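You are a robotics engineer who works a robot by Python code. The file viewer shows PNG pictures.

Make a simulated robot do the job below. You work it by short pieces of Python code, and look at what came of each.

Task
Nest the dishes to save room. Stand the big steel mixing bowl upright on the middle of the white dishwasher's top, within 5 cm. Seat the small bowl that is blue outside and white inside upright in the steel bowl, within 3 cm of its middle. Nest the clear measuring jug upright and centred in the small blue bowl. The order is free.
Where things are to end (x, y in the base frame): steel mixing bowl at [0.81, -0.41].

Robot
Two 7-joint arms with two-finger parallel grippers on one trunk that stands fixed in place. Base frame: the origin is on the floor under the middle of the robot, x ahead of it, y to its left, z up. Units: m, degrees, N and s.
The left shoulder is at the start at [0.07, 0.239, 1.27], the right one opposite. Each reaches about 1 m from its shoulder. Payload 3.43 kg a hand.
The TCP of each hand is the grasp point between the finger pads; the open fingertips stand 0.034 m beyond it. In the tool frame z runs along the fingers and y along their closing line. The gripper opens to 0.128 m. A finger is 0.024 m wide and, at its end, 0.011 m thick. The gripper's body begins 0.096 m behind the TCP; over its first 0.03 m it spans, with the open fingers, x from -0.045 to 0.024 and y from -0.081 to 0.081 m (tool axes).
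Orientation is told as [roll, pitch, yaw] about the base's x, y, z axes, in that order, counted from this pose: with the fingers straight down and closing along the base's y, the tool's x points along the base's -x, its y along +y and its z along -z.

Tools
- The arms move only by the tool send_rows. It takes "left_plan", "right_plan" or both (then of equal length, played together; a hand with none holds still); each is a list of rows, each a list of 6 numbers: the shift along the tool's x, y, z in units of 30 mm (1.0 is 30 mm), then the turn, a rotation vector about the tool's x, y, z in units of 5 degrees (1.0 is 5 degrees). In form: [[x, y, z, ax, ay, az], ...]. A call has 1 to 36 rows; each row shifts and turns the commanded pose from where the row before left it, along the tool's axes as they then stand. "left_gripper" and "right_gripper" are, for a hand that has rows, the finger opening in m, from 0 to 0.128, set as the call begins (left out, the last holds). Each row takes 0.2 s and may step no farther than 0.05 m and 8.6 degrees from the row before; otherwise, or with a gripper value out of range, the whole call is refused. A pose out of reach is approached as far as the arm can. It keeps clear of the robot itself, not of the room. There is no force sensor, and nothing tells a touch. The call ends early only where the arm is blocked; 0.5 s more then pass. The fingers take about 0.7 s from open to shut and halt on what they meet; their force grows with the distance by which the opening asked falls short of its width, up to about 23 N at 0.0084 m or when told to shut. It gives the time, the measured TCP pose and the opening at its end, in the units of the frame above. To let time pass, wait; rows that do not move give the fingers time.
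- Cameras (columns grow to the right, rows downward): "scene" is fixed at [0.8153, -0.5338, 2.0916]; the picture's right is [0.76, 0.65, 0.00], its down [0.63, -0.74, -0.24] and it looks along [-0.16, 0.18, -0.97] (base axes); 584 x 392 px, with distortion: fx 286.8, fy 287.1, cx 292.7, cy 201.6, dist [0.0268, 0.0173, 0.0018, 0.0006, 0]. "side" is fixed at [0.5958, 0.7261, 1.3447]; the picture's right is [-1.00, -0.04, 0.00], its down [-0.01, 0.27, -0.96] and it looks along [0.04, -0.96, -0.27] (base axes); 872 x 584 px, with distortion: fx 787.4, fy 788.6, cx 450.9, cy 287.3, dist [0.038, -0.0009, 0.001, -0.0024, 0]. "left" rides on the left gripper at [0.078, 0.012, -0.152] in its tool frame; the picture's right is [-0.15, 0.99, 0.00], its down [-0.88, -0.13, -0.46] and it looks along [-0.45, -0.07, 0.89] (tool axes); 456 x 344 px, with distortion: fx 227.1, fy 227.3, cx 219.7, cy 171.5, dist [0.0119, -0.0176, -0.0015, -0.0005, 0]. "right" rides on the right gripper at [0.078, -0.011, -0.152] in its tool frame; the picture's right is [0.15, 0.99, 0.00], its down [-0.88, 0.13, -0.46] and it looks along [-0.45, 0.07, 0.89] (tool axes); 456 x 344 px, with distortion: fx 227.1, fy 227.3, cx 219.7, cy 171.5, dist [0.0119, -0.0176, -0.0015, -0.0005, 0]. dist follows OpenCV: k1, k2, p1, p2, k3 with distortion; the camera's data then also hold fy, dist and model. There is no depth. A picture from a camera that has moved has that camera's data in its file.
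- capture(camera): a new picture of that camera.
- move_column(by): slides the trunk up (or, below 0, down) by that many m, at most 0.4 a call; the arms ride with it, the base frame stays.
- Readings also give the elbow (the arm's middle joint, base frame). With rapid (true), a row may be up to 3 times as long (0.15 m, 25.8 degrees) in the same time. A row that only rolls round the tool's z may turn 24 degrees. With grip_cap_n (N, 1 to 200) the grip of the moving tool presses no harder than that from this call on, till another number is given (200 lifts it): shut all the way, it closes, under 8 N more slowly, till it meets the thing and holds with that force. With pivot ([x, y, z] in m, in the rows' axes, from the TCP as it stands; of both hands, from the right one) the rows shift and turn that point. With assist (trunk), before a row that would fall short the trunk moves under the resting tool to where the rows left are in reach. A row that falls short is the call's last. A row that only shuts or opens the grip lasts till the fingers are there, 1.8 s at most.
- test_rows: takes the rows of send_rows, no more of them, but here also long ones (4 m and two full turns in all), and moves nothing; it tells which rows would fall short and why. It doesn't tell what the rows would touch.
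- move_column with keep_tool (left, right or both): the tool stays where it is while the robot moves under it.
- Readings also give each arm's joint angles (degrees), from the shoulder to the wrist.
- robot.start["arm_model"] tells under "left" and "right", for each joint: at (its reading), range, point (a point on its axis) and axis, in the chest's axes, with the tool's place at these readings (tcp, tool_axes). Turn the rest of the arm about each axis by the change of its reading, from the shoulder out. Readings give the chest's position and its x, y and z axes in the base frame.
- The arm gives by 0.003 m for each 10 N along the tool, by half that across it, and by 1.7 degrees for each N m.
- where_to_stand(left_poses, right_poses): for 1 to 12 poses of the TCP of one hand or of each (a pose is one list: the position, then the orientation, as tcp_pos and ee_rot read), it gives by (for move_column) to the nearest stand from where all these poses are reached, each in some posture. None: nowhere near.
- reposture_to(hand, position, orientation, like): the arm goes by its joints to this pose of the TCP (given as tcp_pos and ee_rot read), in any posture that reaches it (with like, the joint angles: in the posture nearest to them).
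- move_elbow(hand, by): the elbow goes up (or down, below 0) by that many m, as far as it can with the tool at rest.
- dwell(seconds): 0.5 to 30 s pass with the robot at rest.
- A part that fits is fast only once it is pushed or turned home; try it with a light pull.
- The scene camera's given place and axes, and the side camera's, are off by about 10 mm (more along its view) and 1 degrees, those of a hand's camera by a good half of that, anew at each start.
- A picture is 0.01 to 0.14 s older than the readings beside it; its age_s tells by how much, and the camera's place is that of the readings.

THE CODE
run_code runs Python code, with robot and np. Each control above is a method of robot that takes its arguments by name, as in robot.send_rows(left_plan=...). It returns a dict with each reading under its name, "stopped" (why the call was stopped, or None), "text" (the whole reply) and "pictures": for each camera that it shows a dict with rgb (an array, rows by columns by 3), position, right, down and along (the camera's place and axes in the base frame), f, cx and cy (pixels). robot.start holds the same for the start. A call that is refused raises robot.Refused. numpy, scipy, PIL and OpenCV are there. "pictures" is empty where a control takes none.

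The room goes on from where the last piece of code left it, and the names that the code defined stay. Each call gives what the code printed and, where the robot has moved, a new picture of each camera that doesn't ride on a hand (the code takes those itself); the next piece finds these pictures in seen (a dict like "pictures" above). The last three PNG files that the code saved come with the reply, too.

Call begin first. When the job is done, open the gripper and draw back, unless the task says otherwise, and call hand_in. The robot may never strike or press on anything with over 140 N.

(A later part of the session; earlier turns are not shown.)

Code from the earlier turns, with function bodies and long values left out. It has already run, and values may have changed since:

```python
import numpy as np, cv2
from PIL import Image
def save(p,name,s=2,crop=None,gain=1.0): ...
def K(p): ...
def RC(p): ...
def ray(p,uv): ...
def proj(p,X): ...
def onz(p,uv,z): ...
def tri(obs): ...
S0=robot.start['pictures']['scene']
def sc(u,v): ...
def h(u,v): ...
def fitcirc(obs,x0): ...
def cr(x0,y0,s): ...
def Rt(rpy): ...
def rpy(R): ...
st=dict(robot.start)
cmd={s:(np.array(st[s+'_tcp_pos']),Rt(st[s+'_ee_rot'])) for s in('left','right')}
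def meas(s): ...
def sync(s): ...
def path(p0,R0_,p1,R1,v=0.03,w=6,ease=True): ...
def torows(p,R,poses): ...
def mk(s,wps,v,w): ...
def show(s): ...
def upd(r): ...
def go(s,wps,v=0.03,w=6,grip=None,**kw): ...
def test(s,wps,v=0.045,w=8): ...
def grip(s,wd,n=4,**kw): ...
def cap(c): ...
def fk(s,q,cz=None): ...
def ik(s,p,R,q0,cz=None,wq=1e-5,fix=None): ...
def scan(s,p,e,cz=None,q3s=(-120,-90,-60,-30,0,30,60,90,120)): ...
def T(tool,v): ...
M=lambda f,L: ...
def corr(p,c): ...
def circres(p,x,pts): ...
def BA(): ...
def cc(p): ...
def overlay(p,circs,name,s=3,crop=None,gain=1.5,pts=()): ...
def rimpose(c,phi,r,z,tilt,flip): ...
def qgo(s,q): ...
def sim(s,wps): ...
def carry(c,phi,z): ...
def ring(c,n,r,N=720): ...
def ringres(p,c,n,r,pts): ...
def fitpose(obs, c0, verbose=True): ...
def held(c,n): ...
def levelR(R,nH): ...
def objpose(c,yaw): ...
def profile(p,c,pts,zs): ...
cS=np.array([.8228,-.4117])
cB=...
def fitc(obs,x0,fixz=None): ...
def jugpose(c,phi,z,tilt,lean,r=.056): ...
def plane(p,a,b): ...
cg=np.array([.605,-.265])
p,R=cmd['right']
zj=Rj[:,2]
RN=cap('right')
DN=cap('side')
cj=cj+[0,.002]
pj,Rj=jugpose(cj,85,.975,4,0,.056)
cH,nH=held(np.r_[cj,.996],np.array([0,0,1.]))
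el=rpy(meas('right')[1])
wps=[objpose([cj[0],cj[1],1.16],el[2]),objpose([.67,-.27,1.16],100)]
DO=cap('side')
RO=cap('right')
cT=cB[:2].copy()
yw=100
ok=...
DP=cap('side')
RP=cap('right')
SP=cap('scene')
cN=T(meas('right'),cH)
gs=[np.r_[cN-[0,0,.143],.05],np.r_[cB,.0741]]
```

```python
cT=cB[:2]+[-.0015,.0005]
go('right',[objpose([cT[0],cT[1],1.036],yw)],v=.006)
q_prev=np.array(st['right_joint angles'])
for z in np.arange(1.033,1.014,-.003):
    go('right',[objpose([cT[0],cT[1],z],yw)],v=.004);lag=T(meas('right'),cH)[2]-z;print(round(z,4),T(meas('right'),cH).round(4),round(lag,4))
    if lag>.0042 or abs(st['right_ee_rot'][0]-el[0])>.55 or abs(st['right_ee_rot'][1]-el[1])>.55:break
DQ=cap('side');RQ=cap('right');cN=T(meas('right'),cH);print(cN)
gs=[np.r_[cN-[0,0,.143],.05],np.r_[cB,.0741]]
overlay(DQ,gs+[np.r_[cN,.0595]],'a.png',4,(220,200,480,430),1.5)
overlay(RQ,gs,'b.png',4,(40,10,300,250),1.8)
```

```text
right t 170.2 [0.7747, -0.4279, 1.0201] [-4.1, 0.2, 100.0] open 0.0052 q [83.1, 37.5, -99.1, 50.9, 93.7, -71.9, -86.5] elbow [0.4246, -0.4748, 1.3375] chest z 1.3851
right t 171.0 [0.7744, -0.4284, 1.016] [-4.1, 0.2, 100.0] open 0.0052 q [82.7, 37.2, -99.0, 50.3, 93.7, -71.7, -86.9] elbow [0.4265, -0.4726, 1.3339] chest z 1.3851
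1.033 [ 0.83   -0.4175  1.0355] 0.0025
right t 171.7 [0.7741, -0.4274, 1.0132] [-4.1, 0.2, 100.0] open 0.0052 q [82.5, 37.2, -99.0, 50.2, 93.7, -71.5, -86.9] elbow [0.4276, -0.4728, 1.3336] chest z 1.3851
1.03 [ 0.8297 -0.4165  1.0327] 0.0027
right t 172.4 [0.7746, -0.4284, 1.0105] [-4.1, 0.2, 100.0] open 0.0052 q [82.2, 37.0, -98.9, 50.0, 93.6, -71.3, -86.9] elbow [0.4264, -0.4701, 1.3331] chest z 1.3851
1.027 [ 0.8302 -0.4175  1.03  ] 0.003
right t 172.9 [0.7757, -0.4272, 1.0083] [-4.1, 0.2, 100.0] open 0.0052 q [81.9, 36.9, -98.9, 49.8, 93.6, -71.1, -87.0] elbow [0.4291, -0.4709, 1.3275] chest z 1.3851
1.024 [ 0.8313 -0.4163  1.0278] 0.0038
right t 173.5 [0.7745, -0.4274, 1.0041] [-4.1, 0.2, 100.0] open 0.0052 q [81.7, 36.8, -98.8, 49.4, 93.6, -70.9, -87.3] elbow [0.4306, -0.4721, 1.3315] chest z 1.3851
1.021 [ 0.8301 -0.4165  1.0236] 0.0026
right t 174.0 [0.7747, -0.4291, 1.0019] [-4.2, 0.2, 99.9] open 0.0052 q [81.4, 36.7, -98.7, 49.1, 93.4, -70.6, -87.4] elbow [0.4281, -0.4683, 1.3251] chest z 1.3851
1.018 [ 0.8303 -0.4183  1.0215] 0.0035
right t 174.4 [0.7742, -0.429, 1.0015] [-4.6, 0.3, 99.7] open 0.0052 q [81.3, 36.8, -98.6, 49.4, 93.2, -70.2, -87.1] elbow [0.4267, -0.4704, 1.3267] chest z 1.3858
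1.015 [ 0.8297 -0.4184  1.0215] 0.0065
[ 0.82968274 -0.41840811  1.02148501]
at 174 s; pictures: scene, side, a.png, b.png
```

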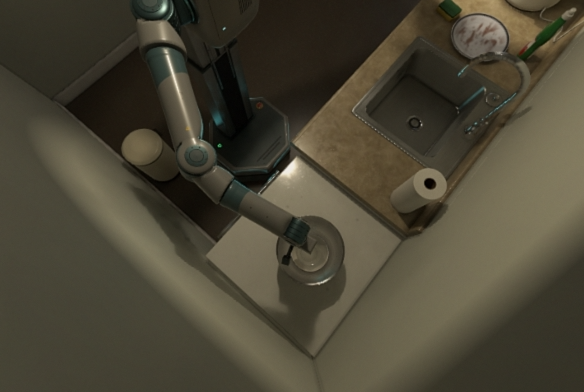

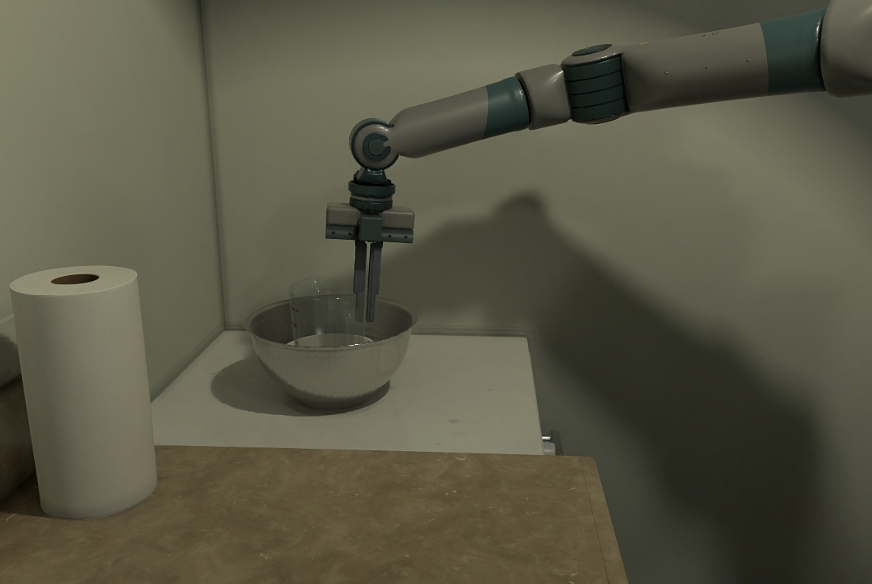

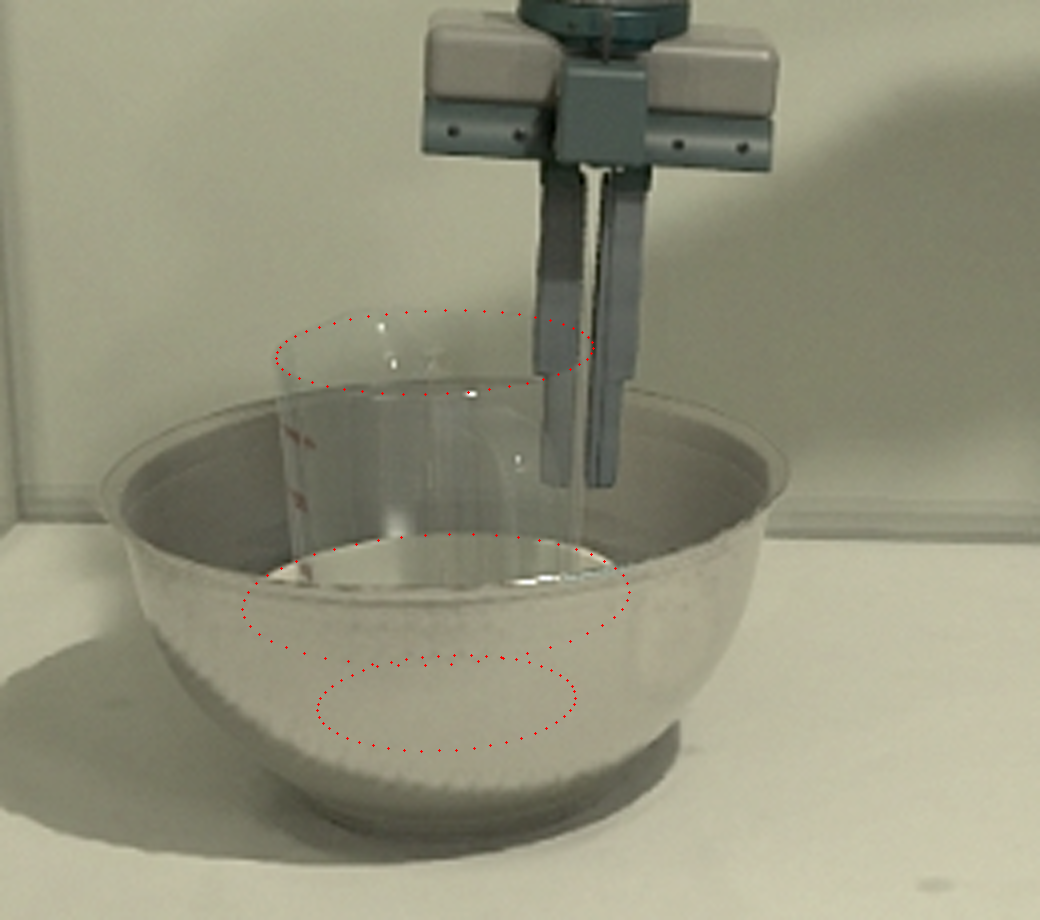

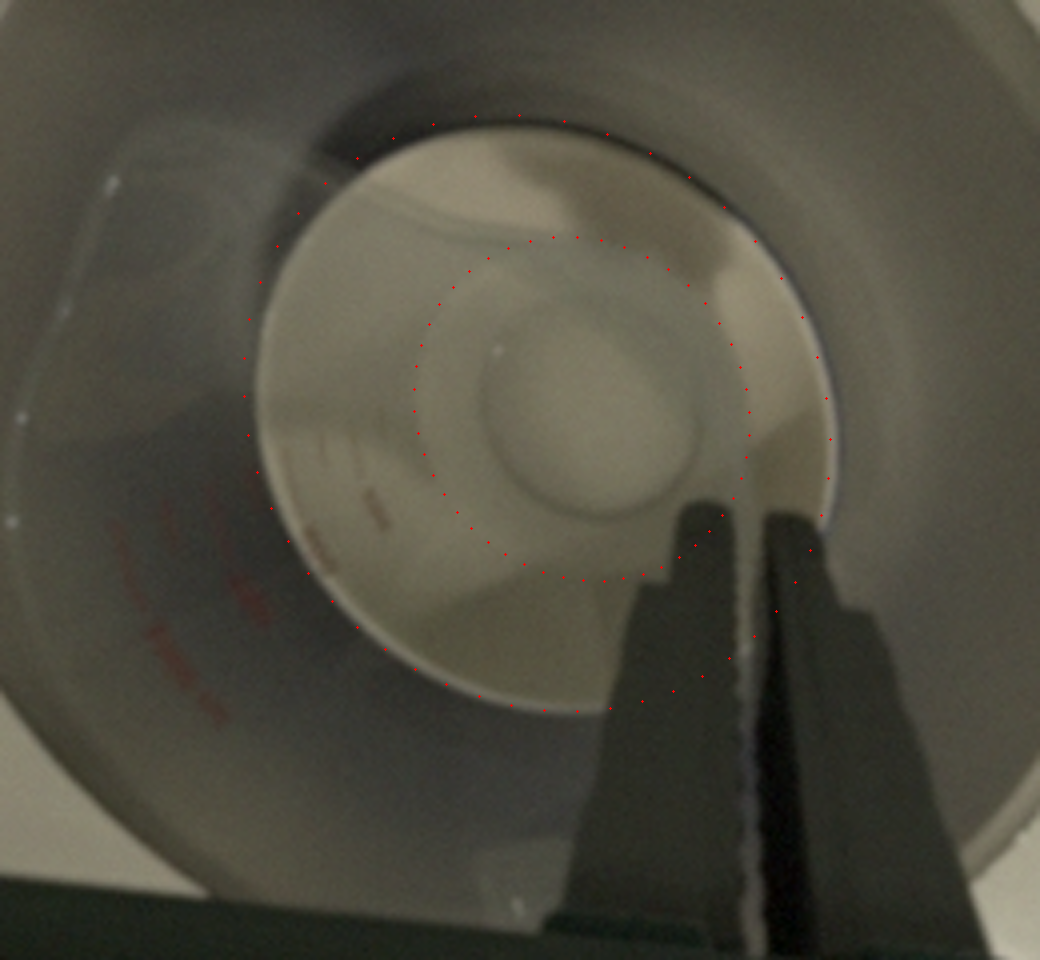

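```python
go('right',[objpose([cT[0],cT[1],1.018],yw)],v=.004)
grip('right',0.010,4);grip('right',0.032,4)
p,R=cmd['right']
ok=go('right',[(p-0.07*R[:,2],None)],v=.008)
if ok:ok=go('right',[(p+[-.01,0,.15],None)],v=.015)
grip('right',0.128,4)
RR=cap('right')
if ok:ok=go('right',[([.58,-.25,1.22],[0,0,70])],v=.025)
robot.dwell(seconds=3)
DR=cap('side');SR=cap('scene')
gs=[np.r_[cN,.0595],np.r_[cB,.0741],np.r_[cS,.9745,.1296]]
overlay(DR,gs,'a.png',4,(220,220,480,430),1.5)
overlay(RR,gs,'b.png',3,None,1.8)
save(SR,'c.png',9,(265,200,365,300),1.6)
```

```text
right t 175.2 [0.7746, -0.4288, 1.0017] [-4.4, 0.3, 99.9] open 0.0052 q [81.3, 36.8, -98.6, 49.4, 93.1, -70.5, -87.0] elbow [0.4297, -0.4692, 1.3264] chest z 1.3849
right t 176.6 [0.7753, -0.4272, 1.0027] [-4.0, -0.2, 99.9] open 0.0102 q [81.2, 36.6, -98.4, 48.8, 93.6, -70.9, -87.6] elbow [0.4299, -0.4694, 1.3275] chest z 1.385
right t 177.8 [0.7761, -0.4273, 1.0029] [-3.9, -0.1, 99.8] open 0.0323 q [81.2, 36.3, -98.3, 48.2, 93.7, -71.0, -87.9] elbow [0.4275, -0.4682, 1.3249] chest z 1.385
right t 180.4 [0.7693, -0.4287, 1.0719] [-4.0, -0.2, 99.9] open 0.0323 q [86.8, 39.7, -98.1, 55.2, 93.5, -76.1, -84.4] elbow [0.4176, -0.4861, 1.3643] chest z 1.3889
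right t 182.3 [0.7647, -0.4283, 1.1505] [-4.0, -0.2, 99.9] open 0.0323 q [93.7, 41.4, -98.2, 58.8, 95.0, -82.4, -82.8] elbow [0.4115, -0.4989, 1.4076] chest z 1.3892
right t 183.9 [0.7644, -0.428, 1.1507] [-3.8, -0.1, 99.8] open 0.1279 q [93.7, 41.4, -98.2, 58.8, 95.0, -82.6, -82.8] elbow [0.4126, -0.4982, 1.4072] chest z 1.3892
right t 187.0 [0.5803, -0.249, 1.223] [-0.2, -0.1, 69.9] open 0.1279 q [104.8, 46.3, -99.1, 107.7, 99.8, -88.2, -9.4] elbow [0.379, -0.5285, 1.465] chest z 1.387
at 190 s; pictures: scene, side, a.png, b.png, c.png
```

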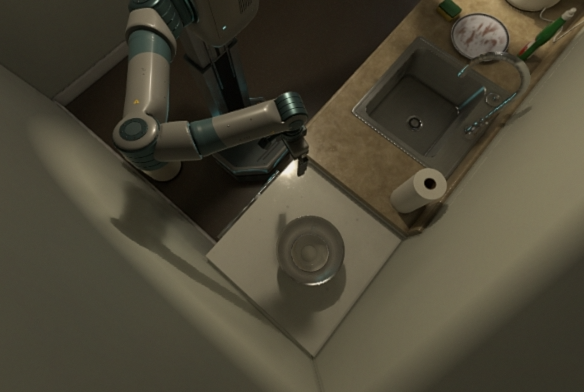

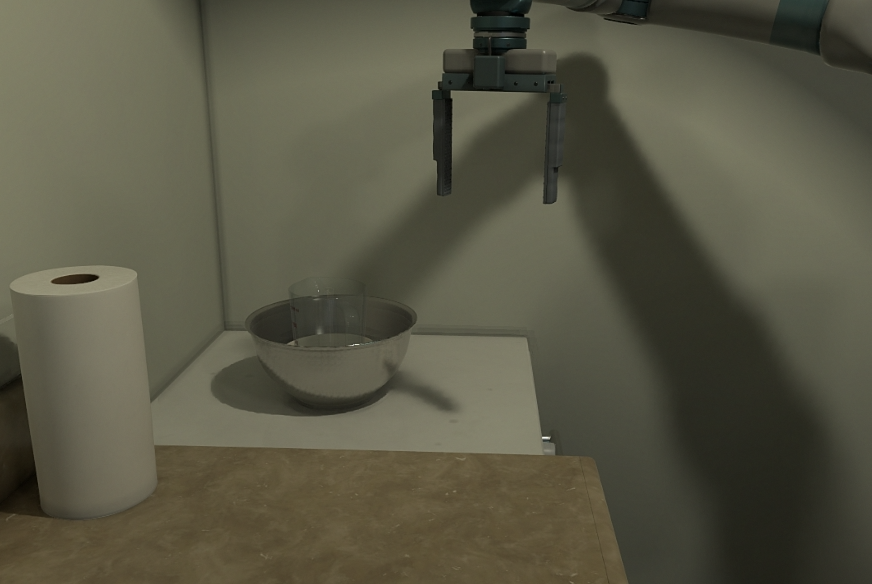

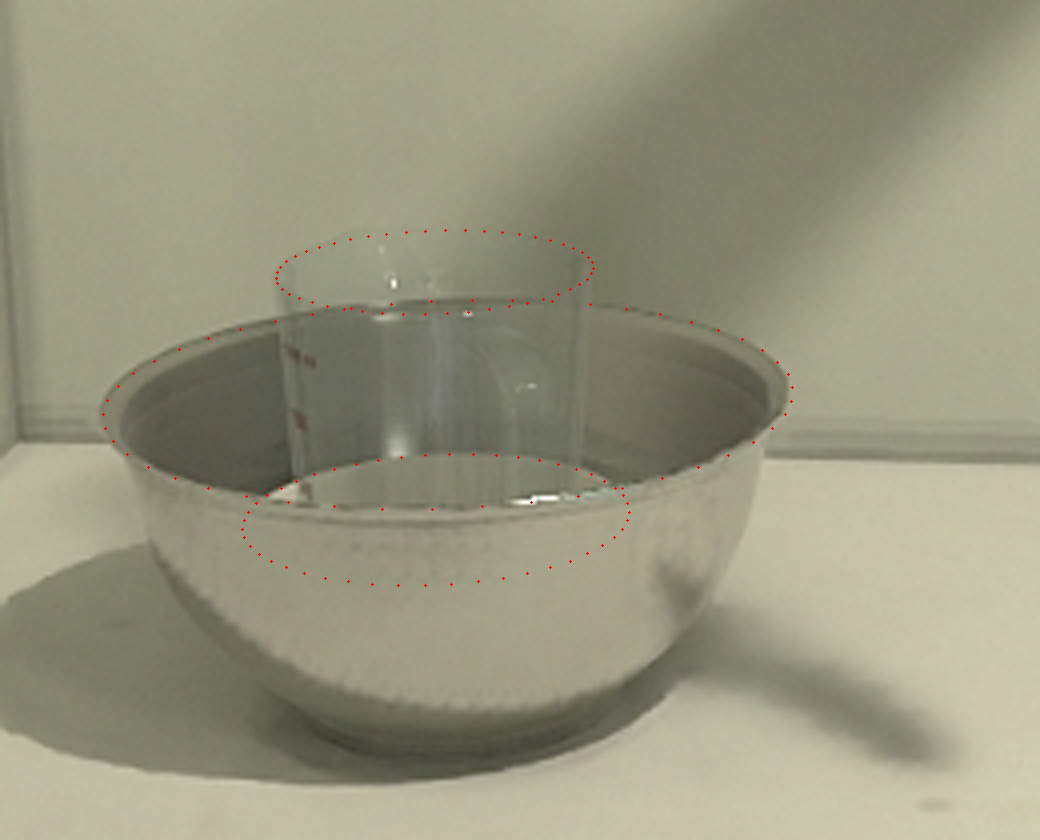

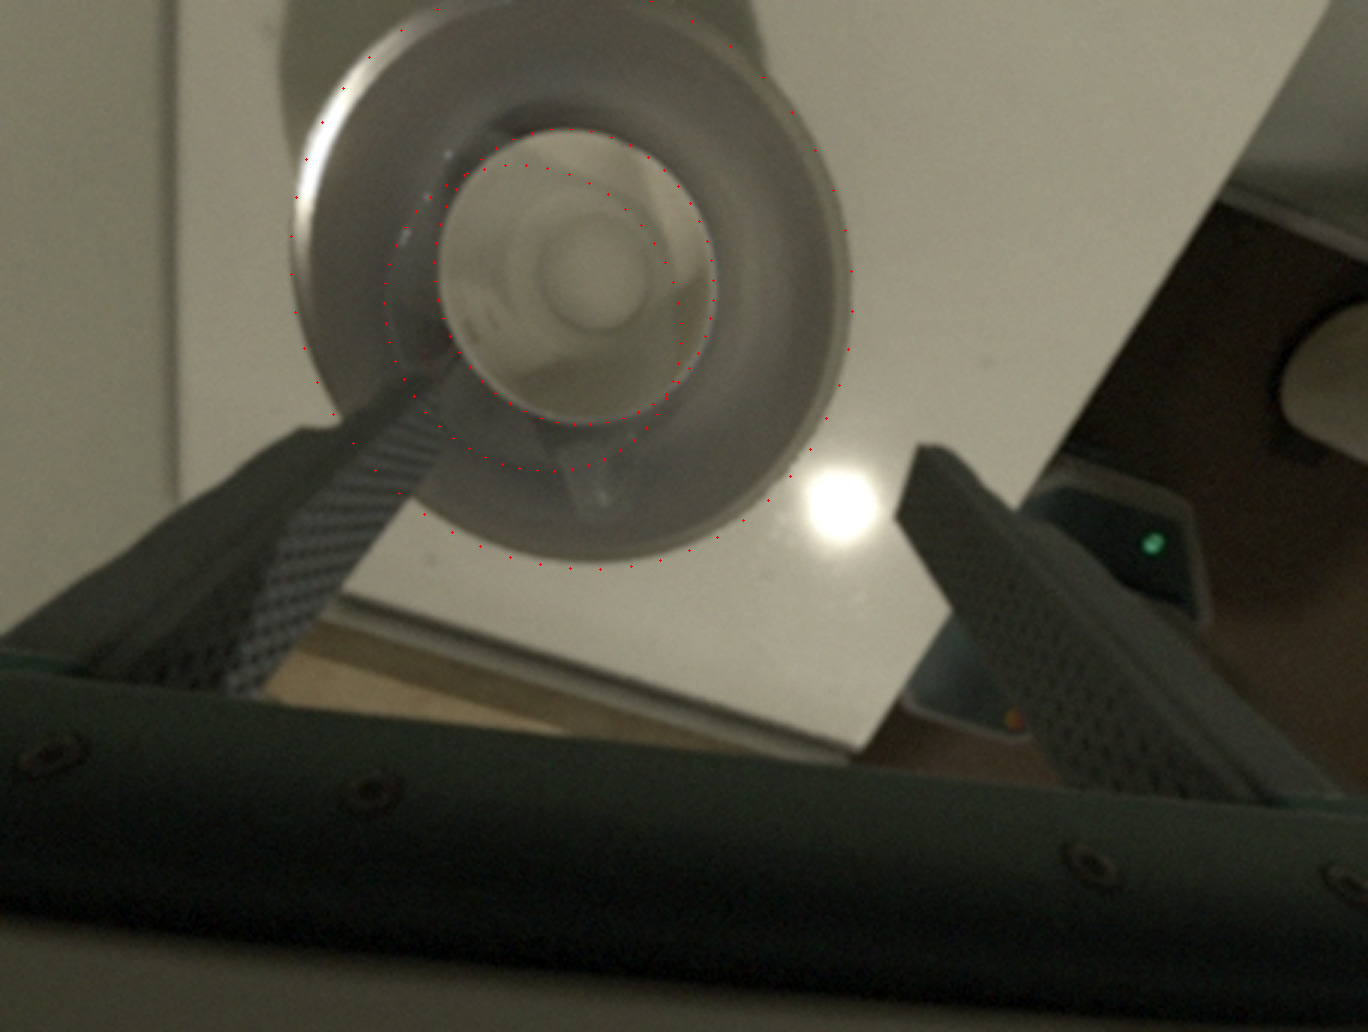

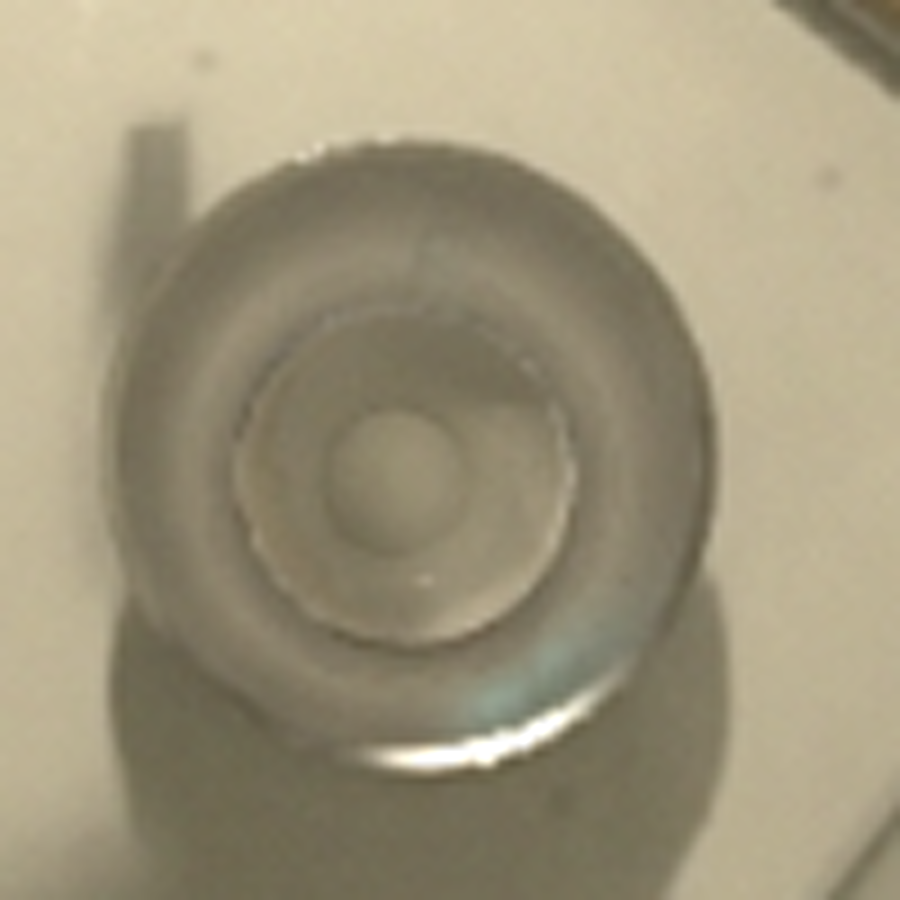

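```python
robot.dwell(seconds=8)
DS=cap('side');SS=cap('scene')
s9=cr(265,200,9)
a=fitc([(SS,M(s9,[(100,455),(410,138),(720,455),(410,770),(190,238),(630,235),(630,675)]))],np.r_[cS,.9745,.1296],.9745)
b=fitc([(SS,M(s9,[(233,475),(405,303),(579,475),(408,647),(285,355),(530,597),(283,597)]))],np.r_[cB,.0741],.922)
print('steel off mark',np.linalg.norm(a[:2]-[.81,-.41]),'small off steel',np.linalg.norm(a[:2]-b[:2]),'jug off small',np.linalg.norm(cN[:2]-b[:2]))
overlay(DS,gs,'a.png',4,(220,220,480,430),1.5)
Image.fromarray(cv2.resize(np.clip(np.hstack([S0['rgb'],SS['rgb']]).astype(float)*1.4,0,255).astype(np.uint8),None,fx=1.4,fy=1.4,interpolation=cv2.INTER_CUBIC)).save('b.png')
```

```text
[ 0.8242 -0.4129  0.9745  0.1297] [-0.2 -0.3 -0.  -0.2  0.5 -0.1  0.3  0. ]
[ 0.8307 -0.4184  0.922   0.0749] [-0.3  0.1 -0.3  0.3  0.3  0.1 -0.2  0. ]
steel off mark 0.014510449184893241 small off steel 0.00853347015054249 jug off small 0.0010315466793757843
at 198 s; pictures: scene, side, a.png, b.png
```

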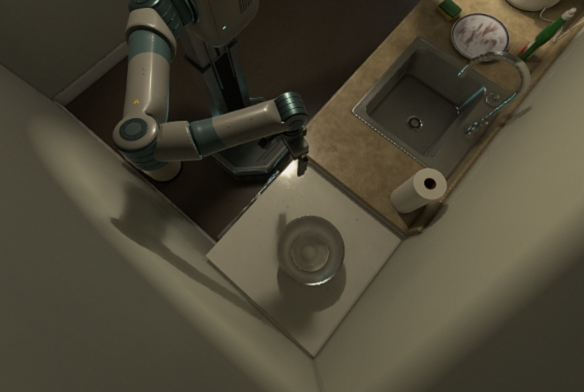

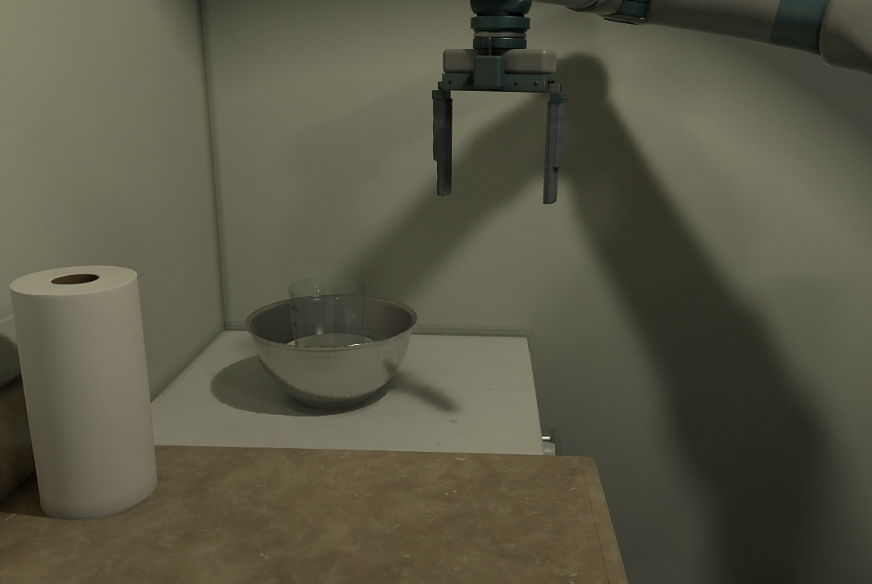

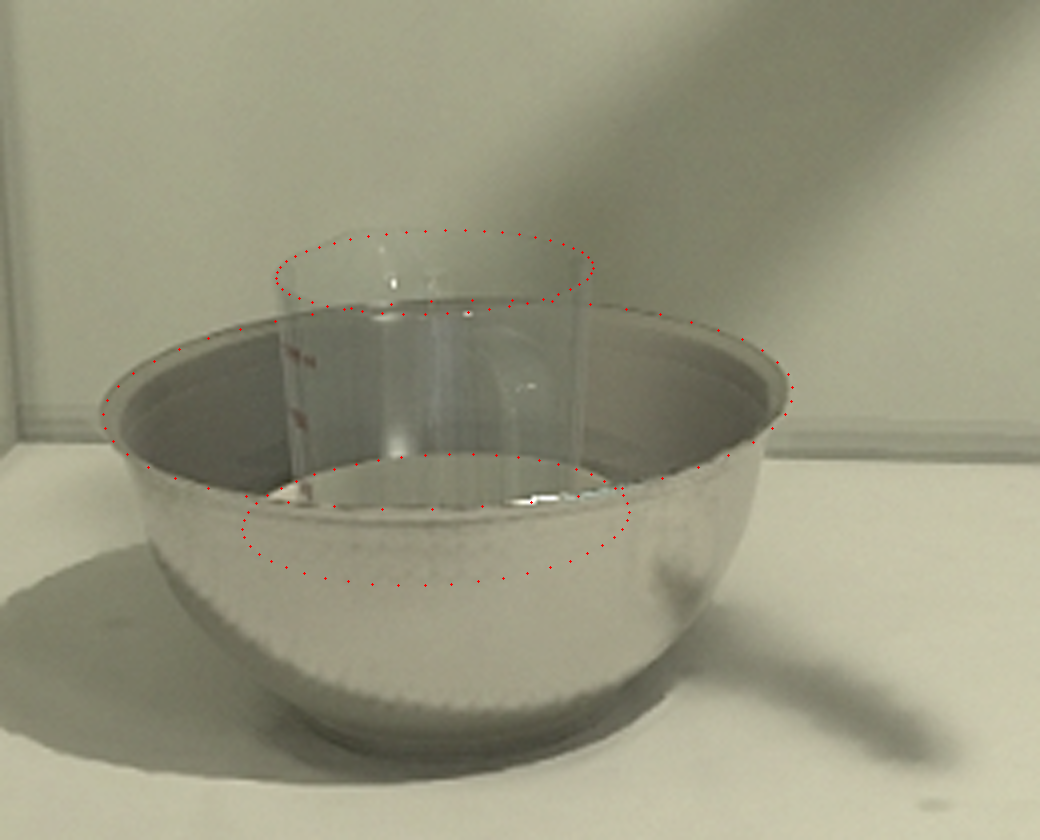

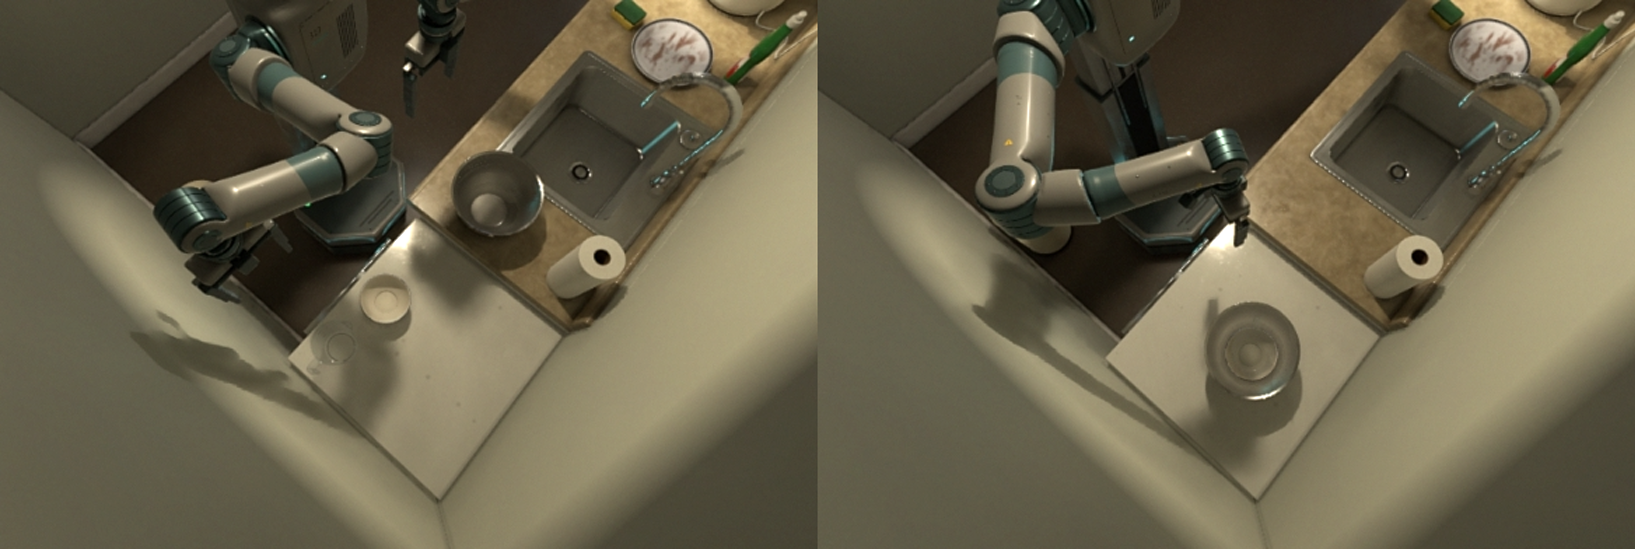

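Request:
hand_in()

```text
Handed in.
```

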